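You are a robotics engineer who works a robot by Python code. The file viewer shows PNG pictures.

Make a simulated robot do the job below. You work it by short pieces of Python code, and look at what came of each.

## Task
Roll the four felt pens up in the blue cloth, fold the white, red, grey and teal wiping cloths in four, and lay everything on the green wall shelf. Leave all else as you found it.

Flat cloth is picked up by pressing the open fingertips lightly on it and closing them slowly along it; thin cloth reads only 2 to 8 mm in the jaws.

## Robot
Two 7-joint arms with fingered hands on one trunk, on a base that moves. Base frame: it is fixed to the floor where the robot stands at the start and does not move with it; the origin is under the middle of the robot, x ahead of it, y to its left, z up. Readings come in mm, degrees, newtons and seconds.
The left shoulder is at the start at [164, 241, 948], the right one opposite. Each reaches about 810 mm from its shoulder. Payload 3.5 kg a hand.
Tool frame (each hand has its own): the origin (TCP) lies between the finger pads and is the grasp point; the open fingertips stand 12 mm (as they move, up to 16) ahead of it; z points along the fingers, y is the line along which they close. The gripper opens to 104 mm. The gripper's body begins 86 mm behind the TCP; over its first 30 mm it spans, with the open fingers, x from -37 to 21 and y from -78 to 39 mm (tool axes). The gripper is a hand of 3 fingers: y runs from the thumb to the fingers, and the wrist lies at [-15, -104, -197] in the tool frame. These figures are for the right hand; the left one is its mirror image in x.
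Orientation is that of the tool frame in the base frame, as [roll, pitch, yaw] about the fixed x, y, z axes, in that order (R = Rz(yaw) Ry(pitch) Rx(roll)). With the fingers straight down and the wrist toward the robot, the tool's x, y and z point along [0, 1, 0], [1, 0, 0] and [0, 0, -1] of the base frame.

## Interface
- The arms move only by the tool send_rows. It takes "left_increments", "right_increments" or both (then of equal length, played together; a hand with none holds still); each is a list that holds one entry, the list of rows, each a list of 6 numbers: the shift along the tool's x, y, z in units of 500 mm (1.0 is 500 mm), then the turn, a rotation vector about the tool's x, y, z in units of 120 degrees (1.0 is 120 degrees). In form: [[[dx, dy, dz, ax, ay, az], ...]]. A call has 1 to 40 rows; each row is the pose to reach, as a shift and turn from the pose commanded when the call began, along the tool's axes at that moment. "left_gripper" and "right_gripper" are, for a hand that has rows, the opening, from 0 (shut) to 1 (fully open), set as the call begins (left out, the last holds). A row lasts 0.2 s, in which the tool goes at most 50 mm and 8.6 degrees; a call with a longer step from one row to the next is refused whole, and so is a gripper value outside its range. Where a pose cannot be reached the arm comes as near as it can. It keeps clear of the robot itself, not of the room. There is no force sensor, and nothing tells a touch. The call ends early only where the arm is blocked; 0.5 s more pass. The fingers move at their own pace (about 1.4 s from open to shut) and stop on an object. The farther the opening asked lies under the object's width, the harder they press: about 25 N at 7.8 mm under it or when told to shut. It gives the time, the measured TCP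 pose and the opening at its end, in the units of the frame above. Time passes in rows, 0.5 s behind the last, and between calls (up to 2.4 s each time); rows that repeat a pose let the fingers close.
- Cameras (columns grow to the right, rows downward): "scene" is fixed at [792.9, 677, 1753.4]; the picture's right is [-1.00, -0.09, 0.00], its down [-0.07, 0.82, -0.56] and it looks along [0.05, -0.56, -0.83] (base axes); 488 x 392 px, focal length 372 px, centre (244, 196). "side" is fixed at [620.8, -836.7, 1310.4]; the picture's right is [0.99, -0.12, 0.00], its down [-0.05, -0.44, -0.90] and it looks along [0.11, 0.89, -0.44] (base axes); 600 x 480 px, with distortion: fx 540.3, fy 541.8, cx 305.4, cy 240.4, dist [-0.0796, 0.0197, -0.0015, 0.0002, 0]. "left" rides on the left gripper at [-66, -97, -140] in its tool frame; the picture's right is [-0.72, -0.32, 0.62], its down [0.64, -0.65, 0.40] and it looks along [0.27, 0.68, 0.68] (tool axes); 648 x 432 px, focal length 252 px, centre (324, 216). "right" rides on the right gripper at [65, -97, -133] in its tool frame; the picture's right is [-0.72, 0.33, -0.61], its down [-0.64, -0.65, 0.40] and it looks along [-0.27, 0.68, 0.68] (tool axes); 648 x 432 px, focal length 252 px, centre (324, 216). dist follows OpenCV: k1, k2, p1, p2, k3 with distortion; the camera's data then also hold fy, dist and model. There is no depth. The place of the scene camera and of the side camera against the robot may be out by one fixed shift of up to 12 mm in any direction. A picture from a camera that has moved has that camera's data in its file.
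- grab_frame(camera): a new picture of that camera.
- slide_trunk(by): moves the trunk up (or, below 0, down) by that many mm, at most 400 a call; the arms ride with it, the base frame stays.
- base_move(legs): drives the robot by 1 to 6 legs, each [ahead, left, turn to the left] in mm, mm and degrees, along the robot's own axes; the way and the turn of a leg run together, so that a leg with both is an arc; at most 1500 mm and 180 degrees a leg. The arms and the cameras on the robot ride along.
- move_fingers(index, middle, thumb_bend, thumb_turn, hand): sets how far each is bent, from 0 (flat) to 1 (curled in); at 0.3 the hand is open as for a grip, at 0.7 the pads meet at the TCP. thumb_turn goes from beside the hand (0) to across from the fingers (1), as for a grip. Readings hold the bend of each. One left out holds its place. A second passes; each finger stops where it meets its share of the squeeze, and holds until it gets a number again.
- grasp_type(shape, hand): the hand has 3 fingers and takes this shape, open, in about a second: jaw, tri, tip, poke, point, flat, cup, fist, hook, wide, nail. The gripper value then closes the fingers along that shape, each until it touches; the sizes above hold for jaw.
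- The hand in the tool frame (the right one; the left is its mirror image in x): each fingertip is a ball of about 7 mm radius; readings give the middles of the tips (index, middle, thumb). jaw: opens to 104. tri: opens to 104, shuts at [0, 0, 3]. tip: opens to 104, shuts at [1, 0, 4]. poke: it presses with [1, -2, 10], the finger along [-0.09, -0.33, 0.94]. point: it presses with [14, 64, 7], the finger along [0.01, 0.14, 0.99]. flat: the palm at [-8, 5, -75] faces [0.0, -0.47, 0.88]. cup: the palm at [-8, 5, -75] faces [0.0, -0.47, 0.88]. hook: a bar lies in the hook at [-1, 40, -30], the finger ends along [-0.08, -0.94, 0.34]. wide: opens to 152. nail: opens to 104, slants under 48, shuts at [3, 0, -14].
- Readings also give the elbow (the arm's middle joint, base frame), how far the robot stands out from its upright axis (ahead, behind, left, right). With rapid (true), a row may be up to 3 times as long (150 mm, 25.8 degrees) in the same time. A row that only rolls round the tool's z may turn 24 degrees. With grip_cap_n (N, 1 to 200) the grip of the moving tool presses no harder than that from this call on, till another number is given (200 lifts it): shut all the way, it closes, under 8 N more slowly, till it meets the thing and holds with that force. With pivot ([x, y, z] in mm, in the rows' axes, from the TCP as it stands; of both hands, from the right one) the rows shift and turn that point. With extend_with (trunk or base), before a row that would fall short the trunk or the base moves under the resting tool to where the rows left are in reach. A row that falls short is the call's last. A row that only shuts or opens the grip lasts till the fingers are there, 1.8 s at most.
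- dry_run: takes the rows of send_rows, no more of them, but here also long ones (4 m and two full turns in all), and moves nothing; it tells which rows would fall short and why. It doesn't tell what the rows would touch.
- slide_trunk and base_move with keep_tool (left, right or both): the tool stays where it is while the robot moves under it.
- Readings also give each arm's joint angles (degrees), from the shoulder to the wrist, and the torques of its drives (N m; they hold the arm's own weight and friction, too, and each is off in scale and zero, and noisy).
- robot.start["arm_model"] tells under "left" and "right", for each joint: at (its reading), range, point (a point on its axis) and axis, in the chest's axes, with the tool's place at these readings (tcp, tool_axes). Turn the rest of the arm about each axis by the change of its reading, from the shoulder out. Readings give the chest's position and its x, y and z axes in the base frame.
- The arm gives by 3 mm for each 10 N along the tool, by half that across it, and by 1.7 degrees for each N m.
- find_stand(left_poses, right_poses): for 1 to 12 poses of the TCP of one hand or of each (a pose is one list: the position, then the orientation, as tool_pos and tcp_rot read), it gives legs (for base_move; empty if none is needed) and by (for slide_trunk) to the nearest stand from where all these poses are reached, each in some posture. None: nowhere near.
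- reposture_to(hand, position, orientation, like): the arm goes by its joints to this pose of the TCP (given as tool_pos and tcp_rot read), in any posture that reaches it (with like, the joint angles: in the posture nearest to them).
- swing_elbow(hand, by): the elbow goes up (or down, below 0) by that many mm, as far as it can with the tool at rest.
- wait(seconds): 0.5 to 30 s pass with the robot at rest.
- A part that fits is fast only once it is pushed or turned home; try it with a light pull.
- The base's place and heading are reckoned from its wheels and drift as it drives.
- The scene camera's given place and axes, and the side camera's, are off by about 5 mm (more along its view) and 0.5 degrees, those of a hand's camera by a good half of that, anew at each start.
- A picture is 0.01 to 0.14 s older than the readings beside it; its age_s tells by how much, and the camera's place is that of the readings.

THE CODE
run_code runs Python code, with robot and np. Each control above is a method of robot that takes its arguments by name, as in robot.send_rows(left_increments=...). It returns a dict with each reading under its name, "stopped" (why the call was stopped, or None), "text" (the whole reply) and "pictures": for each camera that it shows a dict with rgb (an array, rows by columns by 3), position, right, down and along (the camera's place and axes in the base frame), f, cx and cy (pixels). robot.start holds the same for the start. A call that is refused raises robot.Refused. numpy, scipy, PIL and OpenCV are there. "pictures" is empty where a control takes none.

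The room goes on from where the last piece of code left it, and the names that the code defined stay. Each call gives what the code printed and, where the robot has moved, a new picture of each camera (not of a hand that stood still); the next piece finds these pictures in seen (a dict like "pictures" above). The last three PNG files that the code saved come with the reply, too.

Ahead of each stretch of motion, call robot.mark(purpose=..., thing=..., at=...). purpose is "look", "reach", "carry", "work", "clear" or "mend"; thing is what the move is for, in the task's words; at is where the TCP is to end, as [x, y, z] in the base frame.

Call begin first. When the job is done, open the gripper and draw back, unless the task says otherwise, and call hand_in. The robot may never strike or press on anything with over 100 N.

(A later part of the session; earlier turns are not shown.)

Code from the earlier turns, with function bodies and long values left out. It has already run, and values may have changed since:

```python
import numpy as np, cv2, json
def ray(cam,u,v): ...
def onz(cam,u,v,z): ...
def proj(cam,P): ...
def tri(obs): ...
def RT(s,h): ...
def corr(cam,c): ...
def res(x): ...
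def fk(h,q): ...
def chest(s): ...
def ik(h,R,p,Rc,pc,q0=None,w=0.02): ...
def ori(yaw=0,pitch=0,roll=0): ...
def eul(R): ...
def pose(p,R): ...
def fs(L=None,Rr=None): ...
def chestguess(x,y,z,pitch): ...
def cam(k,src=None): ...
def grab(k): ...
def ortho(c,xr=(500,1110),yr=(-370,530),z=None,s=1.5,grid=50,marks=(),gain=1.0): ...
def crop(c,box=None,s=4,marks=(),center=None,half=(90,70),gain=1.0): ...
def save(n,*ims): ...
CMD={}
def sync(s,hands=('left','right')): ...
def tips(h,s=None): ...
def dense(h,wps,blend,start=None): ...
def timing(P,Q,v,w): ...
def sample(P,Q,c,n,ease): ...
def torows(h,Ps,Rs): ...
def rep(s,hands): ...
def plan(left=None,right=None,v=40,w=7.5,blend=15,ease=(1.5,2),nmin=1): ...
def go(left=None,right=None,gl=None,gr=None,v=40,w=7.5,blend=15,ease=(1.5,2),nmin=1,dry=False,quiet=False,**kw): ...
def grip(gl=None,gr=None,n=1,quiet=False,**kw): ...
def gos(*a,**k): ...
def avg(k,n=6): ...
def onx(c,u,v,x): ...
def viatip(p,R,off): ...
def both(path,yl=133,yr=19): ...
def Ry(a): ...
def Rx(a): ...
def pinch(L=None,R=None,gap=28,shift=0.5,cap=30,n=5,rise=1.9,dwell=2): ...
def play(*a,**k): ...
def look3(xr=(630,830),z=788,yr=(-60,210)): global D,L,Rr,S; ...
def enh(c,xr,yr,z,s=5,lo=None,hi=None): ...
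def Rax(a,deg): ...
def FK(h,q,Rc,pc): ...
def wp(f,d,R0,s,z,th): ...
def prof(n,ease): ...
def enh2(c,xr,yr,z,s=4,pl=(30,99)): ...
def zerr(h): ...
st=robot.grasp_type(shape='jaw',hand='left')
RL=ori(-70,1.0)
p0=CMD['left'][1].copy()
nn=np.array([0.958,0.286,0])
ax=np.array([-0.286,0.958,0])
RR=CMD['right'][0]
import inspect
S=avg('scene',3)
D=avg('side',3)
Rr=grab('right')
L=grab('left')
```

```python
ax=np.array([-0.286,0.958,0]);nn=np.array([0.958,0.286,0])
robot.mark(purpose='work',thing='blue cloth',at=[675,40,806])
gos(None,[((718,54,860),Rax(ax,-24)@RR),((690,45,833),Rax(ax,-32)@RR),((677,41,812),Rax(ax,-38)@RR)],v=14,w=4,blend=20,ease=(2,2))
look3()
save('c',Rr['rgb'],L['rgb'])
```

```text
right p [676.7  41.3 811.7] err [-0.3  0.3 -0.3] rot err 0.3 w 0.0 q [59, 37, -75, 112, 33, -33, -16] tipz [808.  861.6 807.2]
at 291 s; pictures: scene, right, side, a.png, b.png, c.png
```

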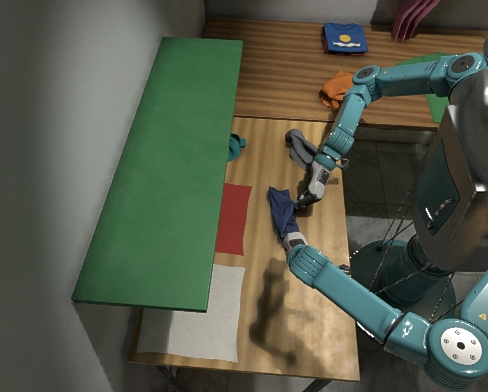

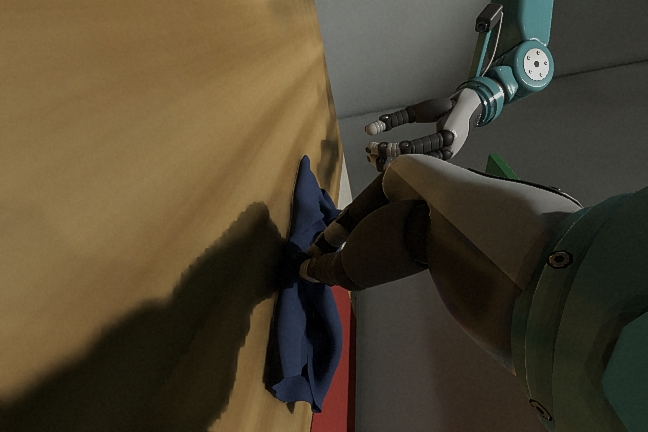

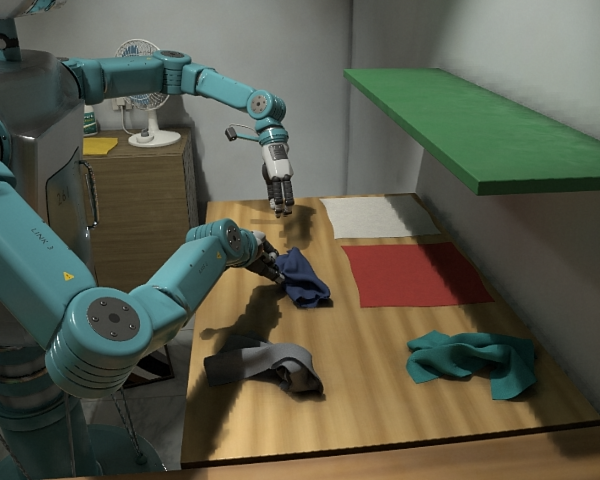

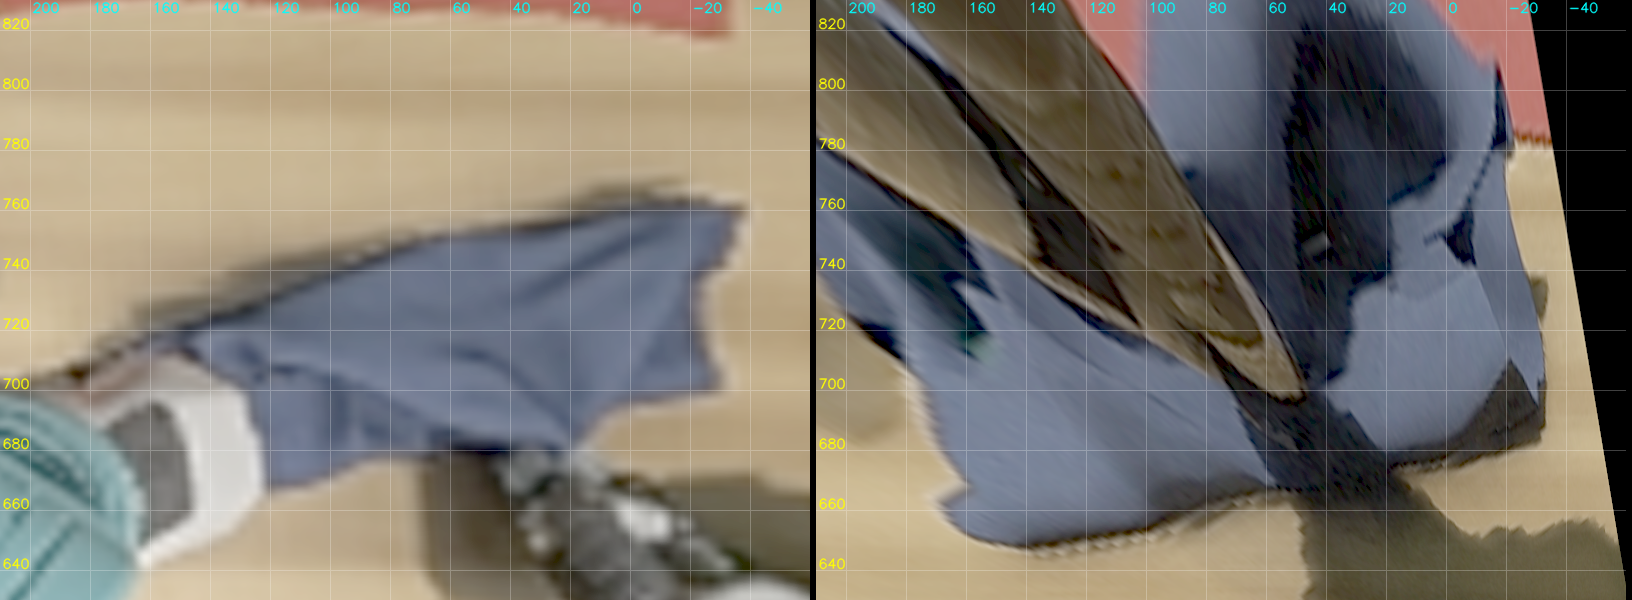

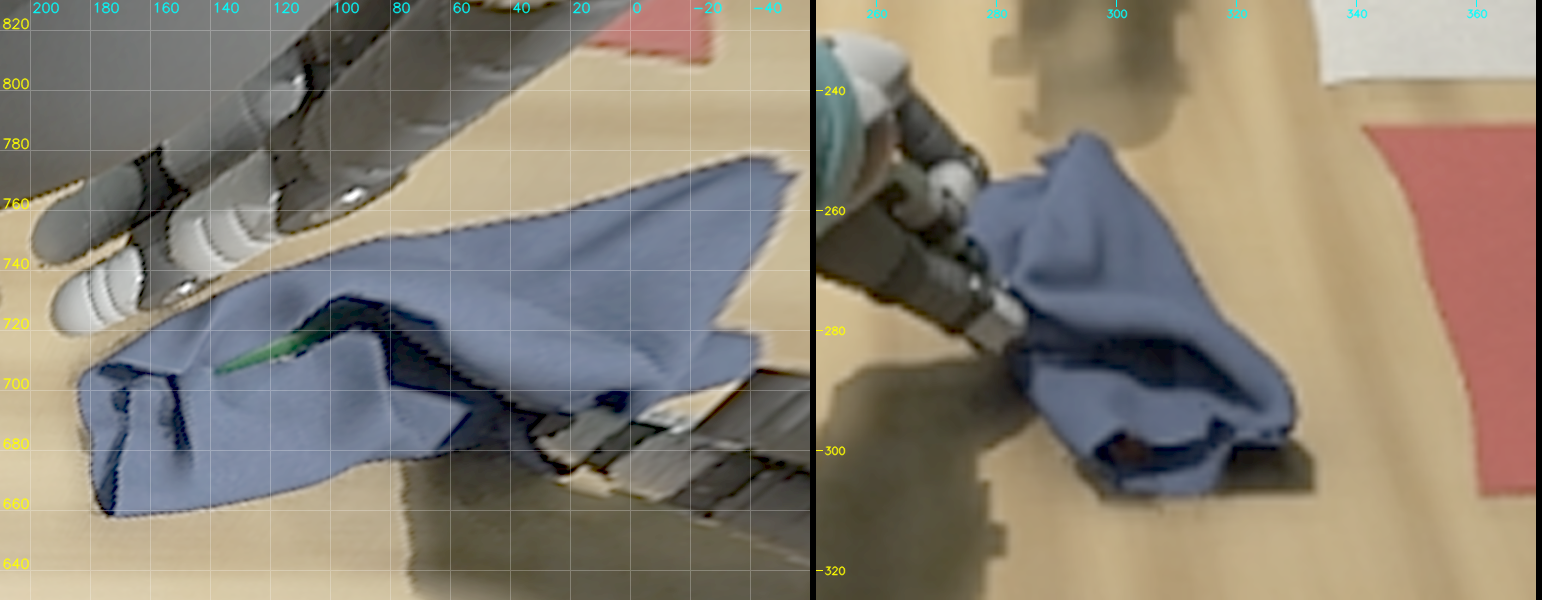

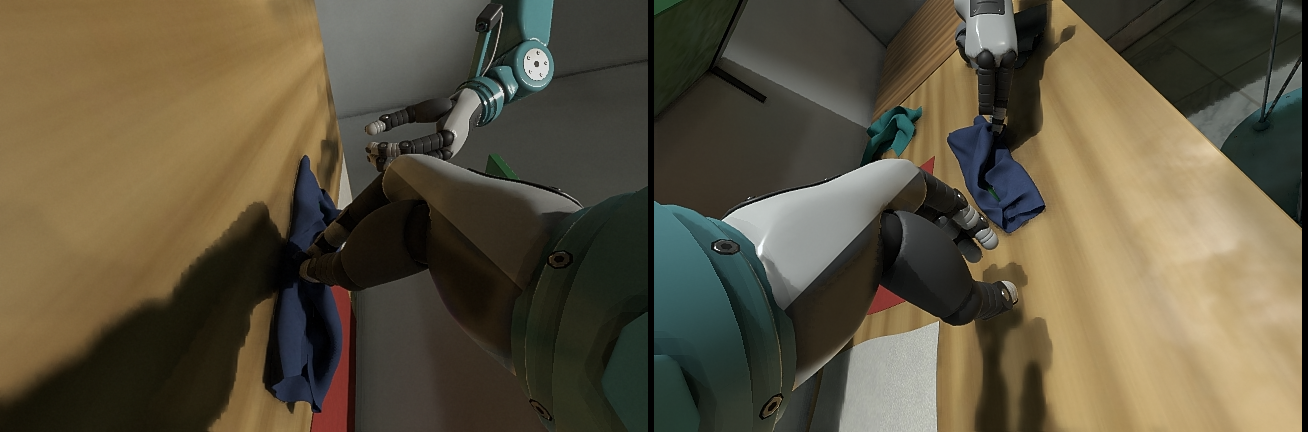

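```python
L=avg('left',6);Rr=avg('right',6)
save('a',crop(L,(280,100,410,245),7,gain=2.0))
save('b',crop(Rr,(245,140,365,425),4,gain=2.2),crop(S,(255,175,325,250),12,gain=1.8))
```

```text
at 291 s; pictures: a.png, b.png
```

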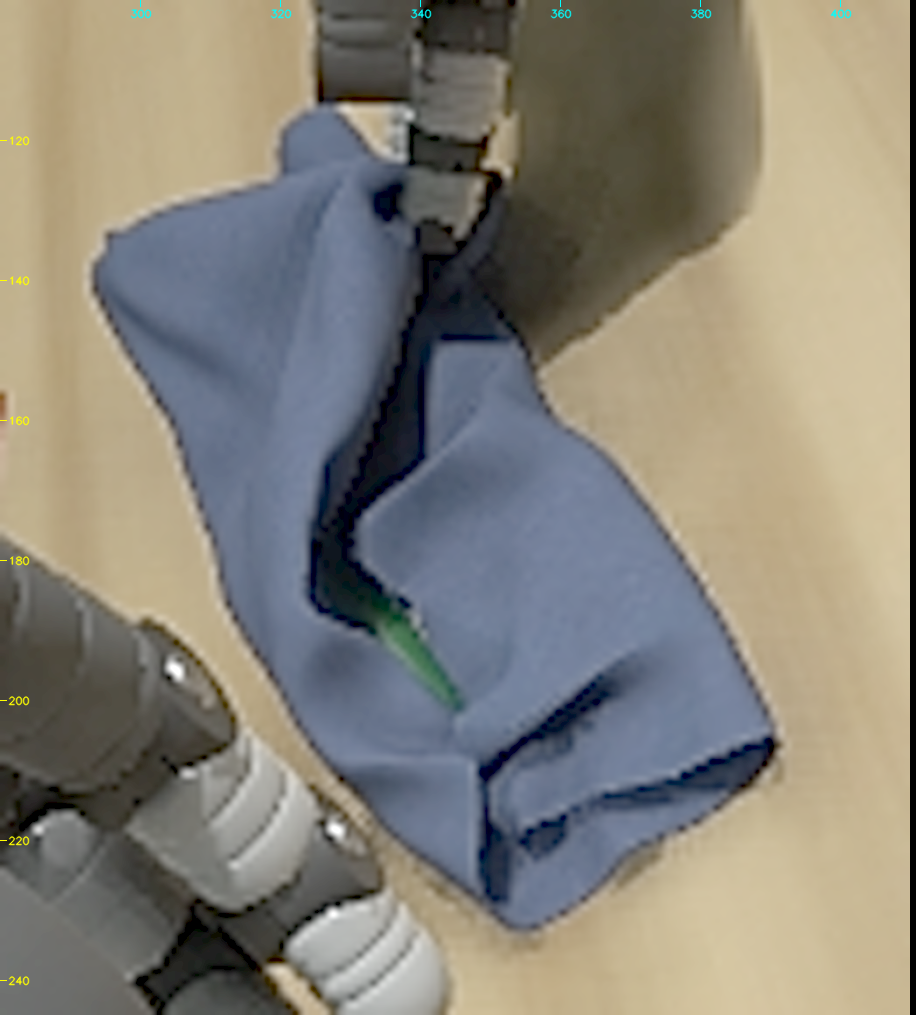

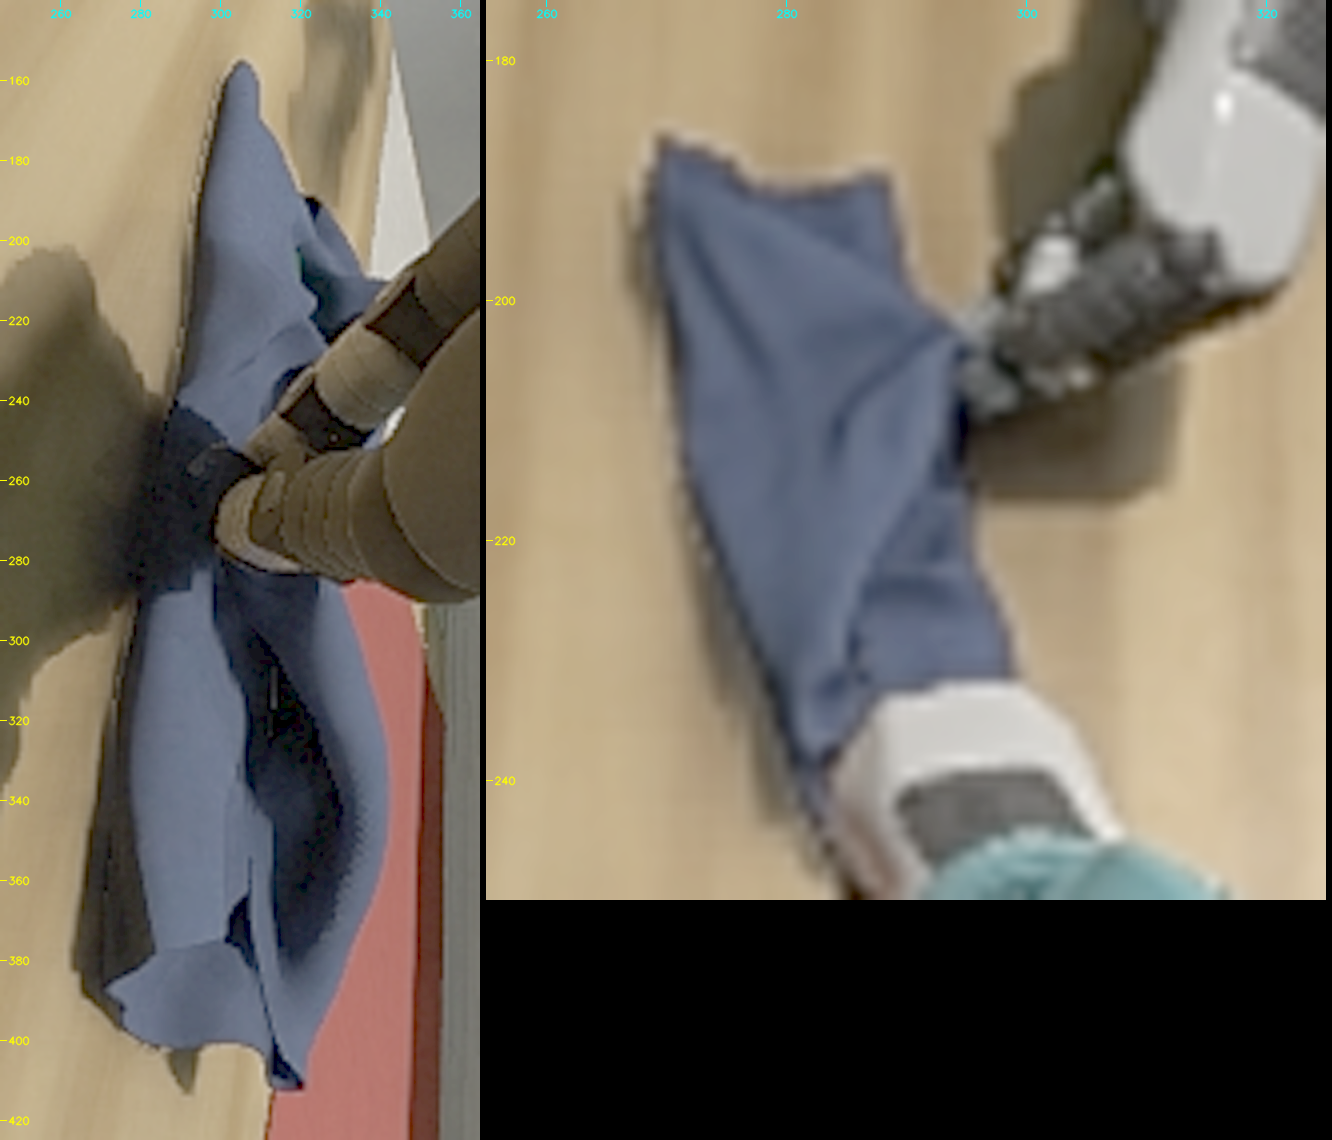

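```python
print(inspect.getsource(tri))
D=avg('side',8);S=avg('scene',8)
pts={'apex':(324.5,185),'mid':(329,161),'tuck':(333,190),'g2':(345,202),'c':(348.5,209),'tri':(341.5,149)}
ms=[]
for k,(u,v) in pts.items():
    print(k,[np.round(onz(L,u,v,z)).tolist() for z in(795,805,815,825)])
ms=[onz(L,324.5,185,z) for z in(795,805,815,825)]
m2=[onz(L,329,161,z) for z in(795,805,815,825)]
save('a',crop(D,(265,235,345,315),11,marks=ms+m2,gain=2.0),crop(Rr,(290,170,370,270),9,marks=ms+m2,gain=2.4))
save('b',crop(S,(260,190,310,250),14,marks=ms+m2,gain=1.8),crop(L,(310,125,370,215),10,gain=3.0))
```

```text
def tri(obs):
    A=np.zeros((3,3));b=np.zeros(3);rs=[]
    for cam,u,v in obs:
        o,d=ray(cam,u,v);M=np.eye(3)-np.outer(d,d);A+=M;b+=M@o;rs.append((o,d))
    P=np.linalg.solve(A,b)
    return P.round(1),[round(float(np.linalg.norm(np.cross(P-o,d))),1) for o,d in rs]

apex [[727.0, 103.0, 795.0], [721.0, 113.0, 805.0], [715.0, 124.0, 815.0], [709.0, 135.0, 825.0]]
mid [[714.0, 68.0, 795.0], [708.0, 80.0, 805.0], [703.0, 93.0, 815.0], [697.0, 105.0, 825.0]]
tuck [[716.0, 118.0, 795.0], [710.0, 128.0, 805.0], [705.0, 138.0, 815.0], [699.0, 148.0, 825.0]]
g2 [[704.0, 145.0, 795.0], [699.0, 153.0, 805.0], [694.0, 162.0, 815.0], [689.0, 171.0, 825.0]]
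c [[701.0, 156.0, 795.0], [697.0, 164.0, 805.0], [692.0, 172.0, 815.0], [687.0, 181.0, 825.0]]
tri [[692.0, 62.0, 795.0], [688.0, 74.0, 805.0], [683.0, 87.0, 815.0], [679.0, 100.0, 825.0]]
at 291 s; pictures: a.png, b.png
```

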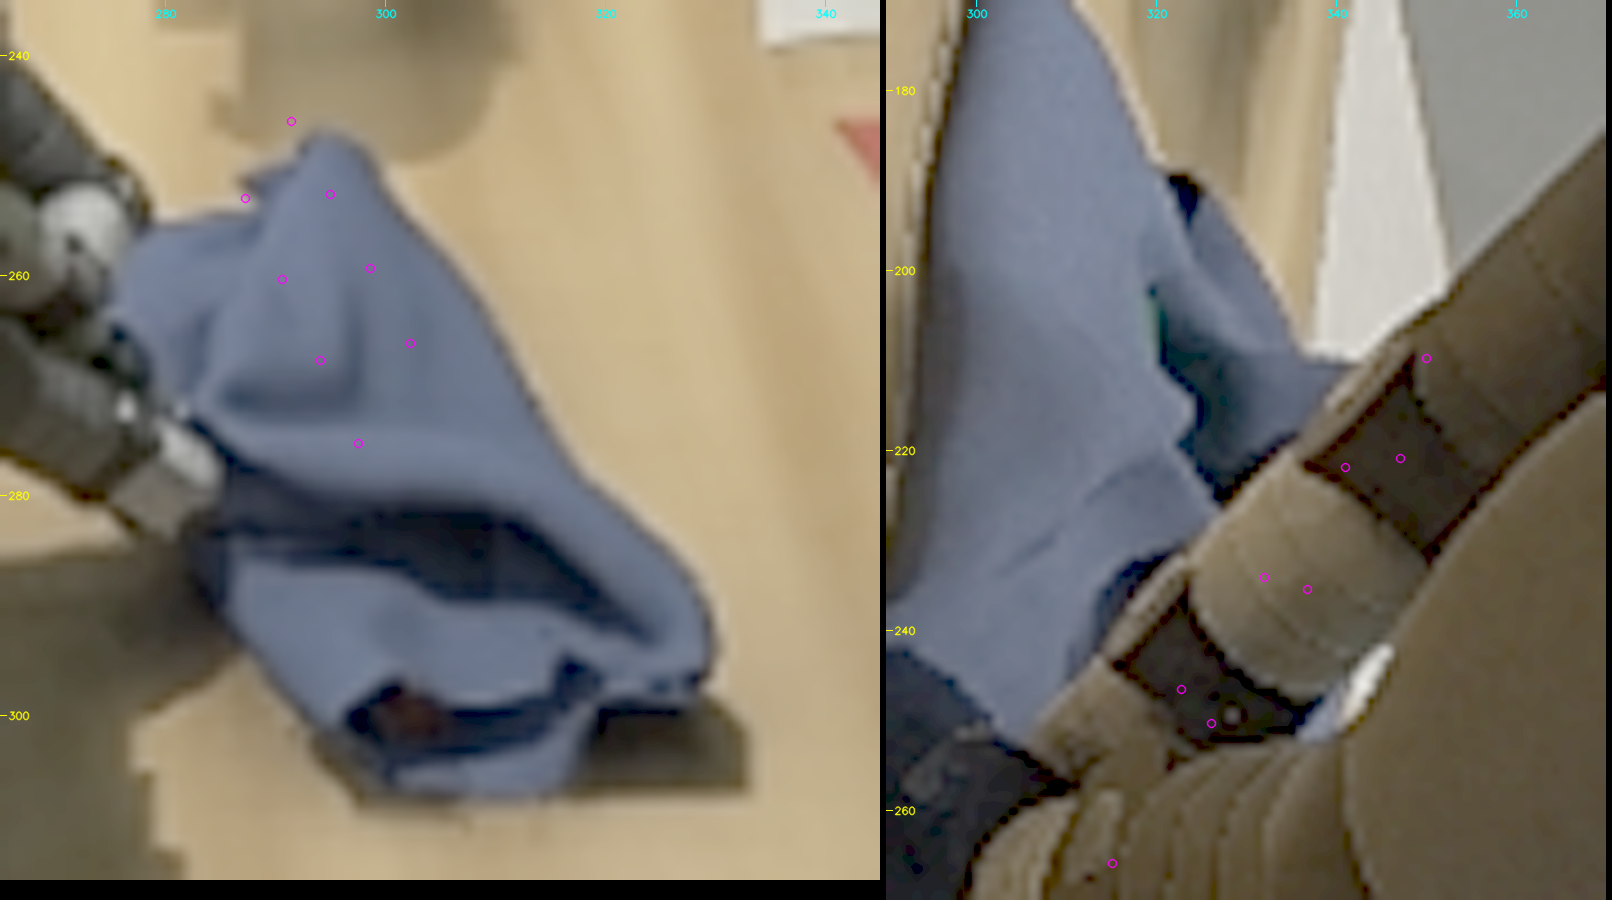

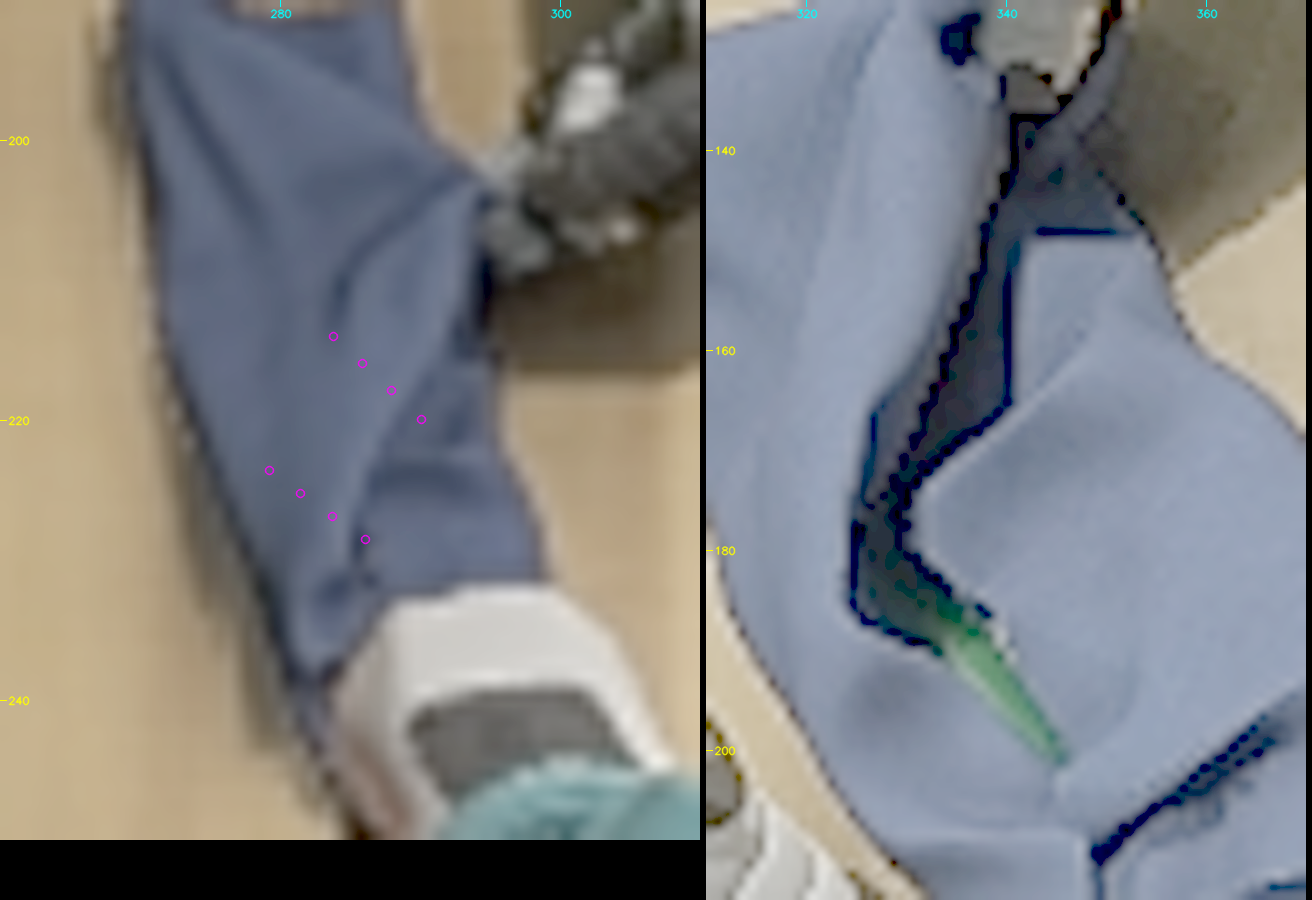

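```python
L0=L
RL=ori(-35,18)
robot.mark(purpose='reach',thing='blue cloth',at=[712,122,815])
gos([((697,145,846),RL)],None,gl=30,v=25,w=7)
L=avg('left',5);D=avg('side',5);Rr=avg('right',4)
ms=[onz(L0,324.5,185,z) for z in(805,810,815,820,825)]
save('a',crop(L,center=(714,120,810),half=(70,60),s=7,marks=ms,gain=2.4),crop(Rr,(260,150,380,290),6,marks=ms,gain=2.4))
print(tips('left'))
```

```text
left p [697.4 145.4 846.5] err [0.4 0.4 0.5] rot err 0.3 w 31.1 q [78, 50, -90, 119, 24, -43, 58] tipz [849.7 850.  836.9]
[[711.6 127.6 849.7]
 [721.5 142.2 850. ]
 [679.8 157.6 836.9]]
at 293 s; pictures: scene, left, side, a.png
```

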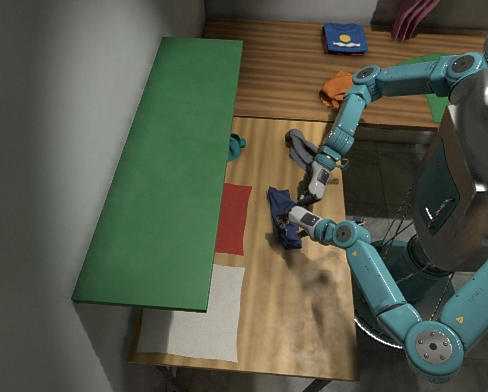

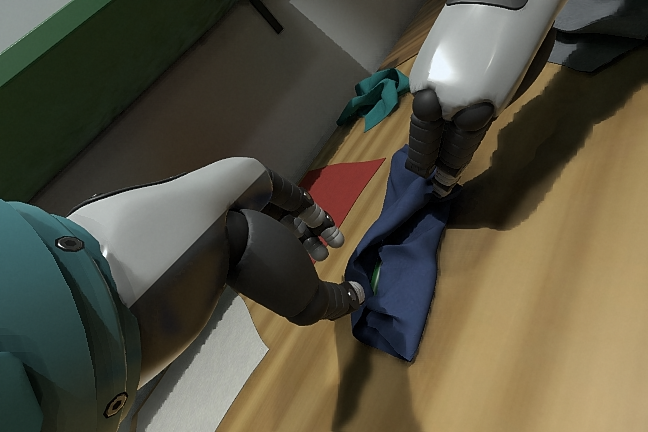

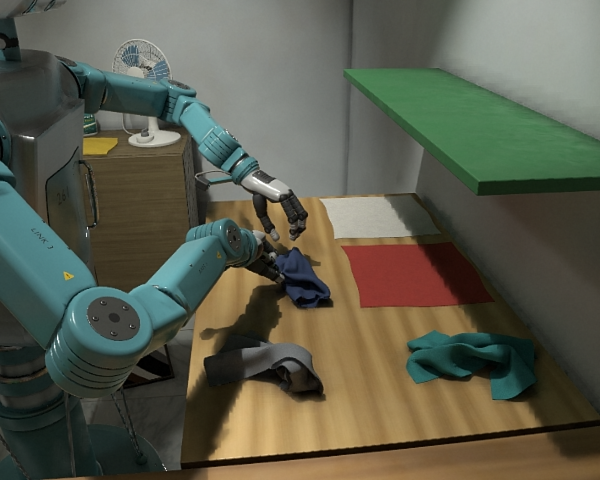

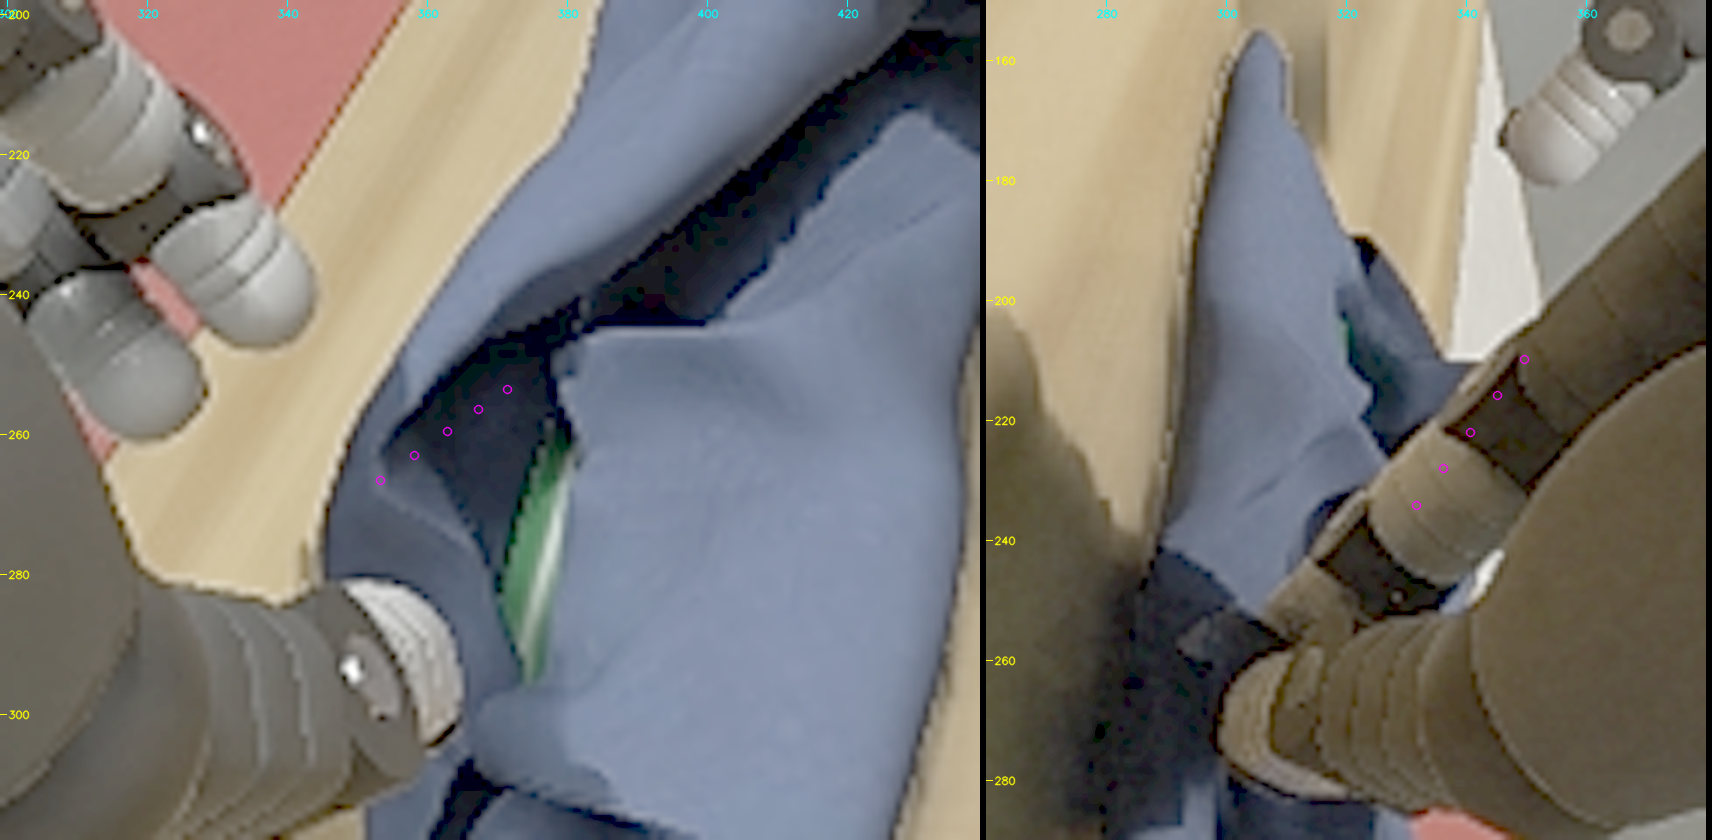

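```python
L=avg('left',12)
def crop2(c,box,s,lo=0,hi=80,g=1.6):
    im=c['rgb'][box[1]:box[3],box[0]:box[2]].astype('f')
    im=np.clip((im-lo)/(hi-lo),0,1)**(1/g)*255
    d=dict(c);full=c['rgb'].copy();full[box[1]:box[3],box[0]:box[2]]=im.astype('uint8');d['rgb']=full
    return crop(d,box,s)
save('a',crop2(L,(335,160,465,370),5,0,100),crop2(L,(345,190,445,290),10,0,50,1.8))
print(tri([(L0,324.5,185),(L,353.5,263)]))
print(tri([(L0,325.5,166),(L,371,241)]))
print(tri([(L0,331,176),(L,381,246)]))
print(tri([(L0,345.5,202),(L,374.5,296)]))
```

```text
(array([710.1, 132.6, 824.1]), [1.1, 1.1])
(array([701.6, 112.1, 827.6]), [0.1, 0.1])
(array([709.5, 106.9, 807.6]), [1.6, 1.6])
(array([703.6, 144.4, 795.1]), [0.7, 0.7])
at 293 s; pictures: a.png
```

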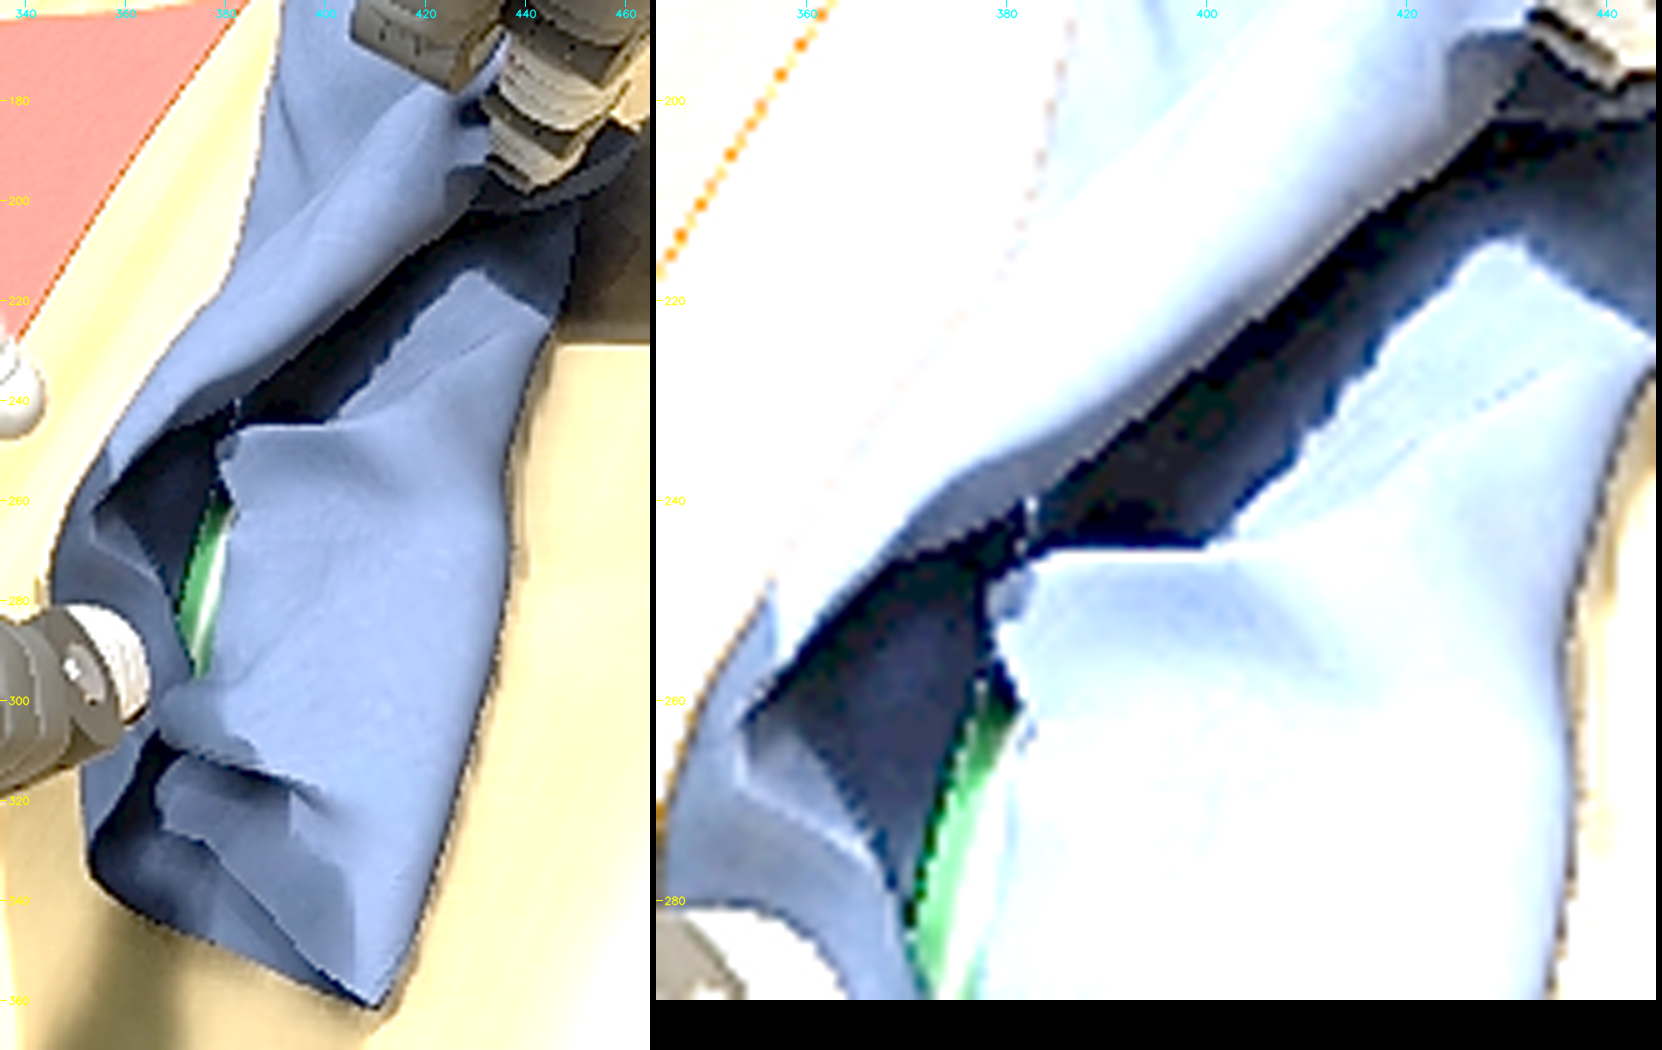

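```python
RL=ori(-24,18)
gos([((706,126,843),RL),((714.5,122,818.5),RL)],None,v=12,w=5,ease=(1.5,3))
print(tips('left'))
L1=avg('left',3)
grip(gl=0,grip_cap_n=30)
L=avg('left',4);D=avg('side',4)
save('a',crop(L1,center=(714,120,810),half=(70,60),s=6,gain=2.4),crop(L,center=(714,120,810),half=(70,60),s=6,gain=2.4))
print(st['left_fingertips'])
```

```text
left p [714.9 122.3 818.4] err [ 0.4  0.3 -0.1] rot err 0.4 w 31.1 q [73, 40, -88, 114, 13, -55, 70] tipz [821.6 821.8 808.8]
[[732.2 107.4 821.6]
 [739.2 123.7 821.8]
 [695.3 131.  808.8]]
left p [714.7 122.3 818.5] err [ 0.2  0.3 -0. ] rot err 0.4 w 0.0 q [73, 40, -88, 114, 13, -55, 70] tipz [816.2 817.  812.6]
[[-6.4, 4.2, 3.7], [11.3, 5.5, 3.4], [0.6, -9.1, 3.3]]
at 296 s; pictures: scene, left, side, a.png
```

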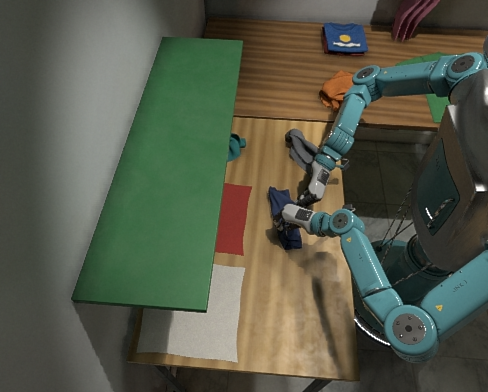

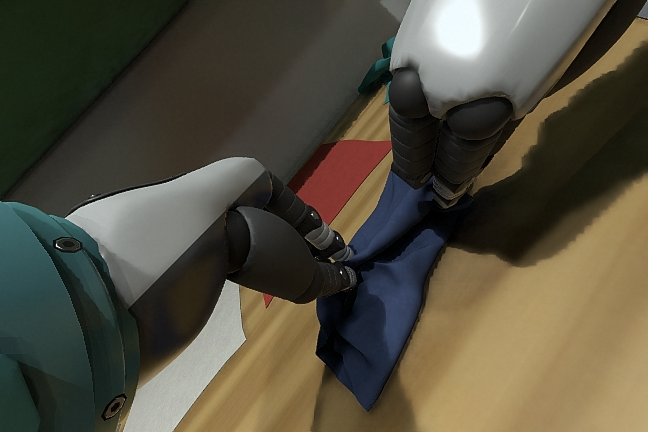

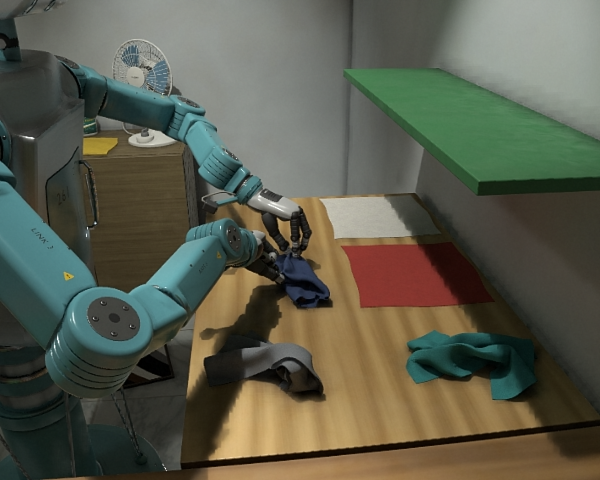

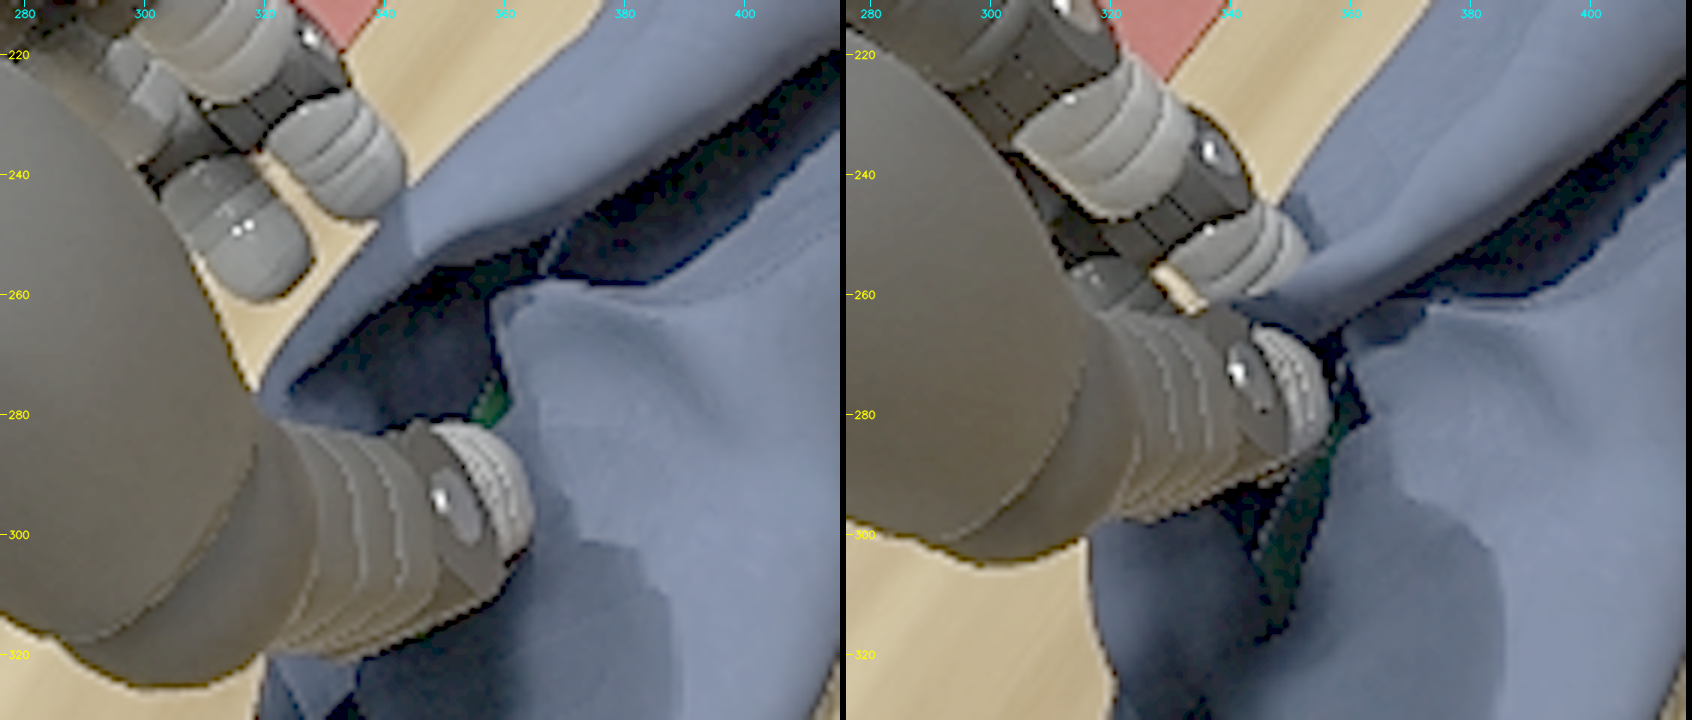

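```python
robot.mark(purpose='work',thing='blue cloth',at=[672,128,816])
gos([((698,128,824),RL),((674,128,819),ori(-24,22))],None,v=9,w=3,ease=(2,2))
look3(z=795)
save('c',crop(L,(280,160,480,400),4,gain=2.2),crop(Rr,(245,140,385,425),3,gain=2.2))
```

```text
left p [674.1 127.8 819. ] err [ 0.1 -0.2  0. ] rot err 0.5 w 0.0 q [66, 44, -87, 124, 2, -60, 74] tipz [816.5 816.1 811.3]
at 298 s; pictures: scene, left, side, a.png, b.png, c.png
```

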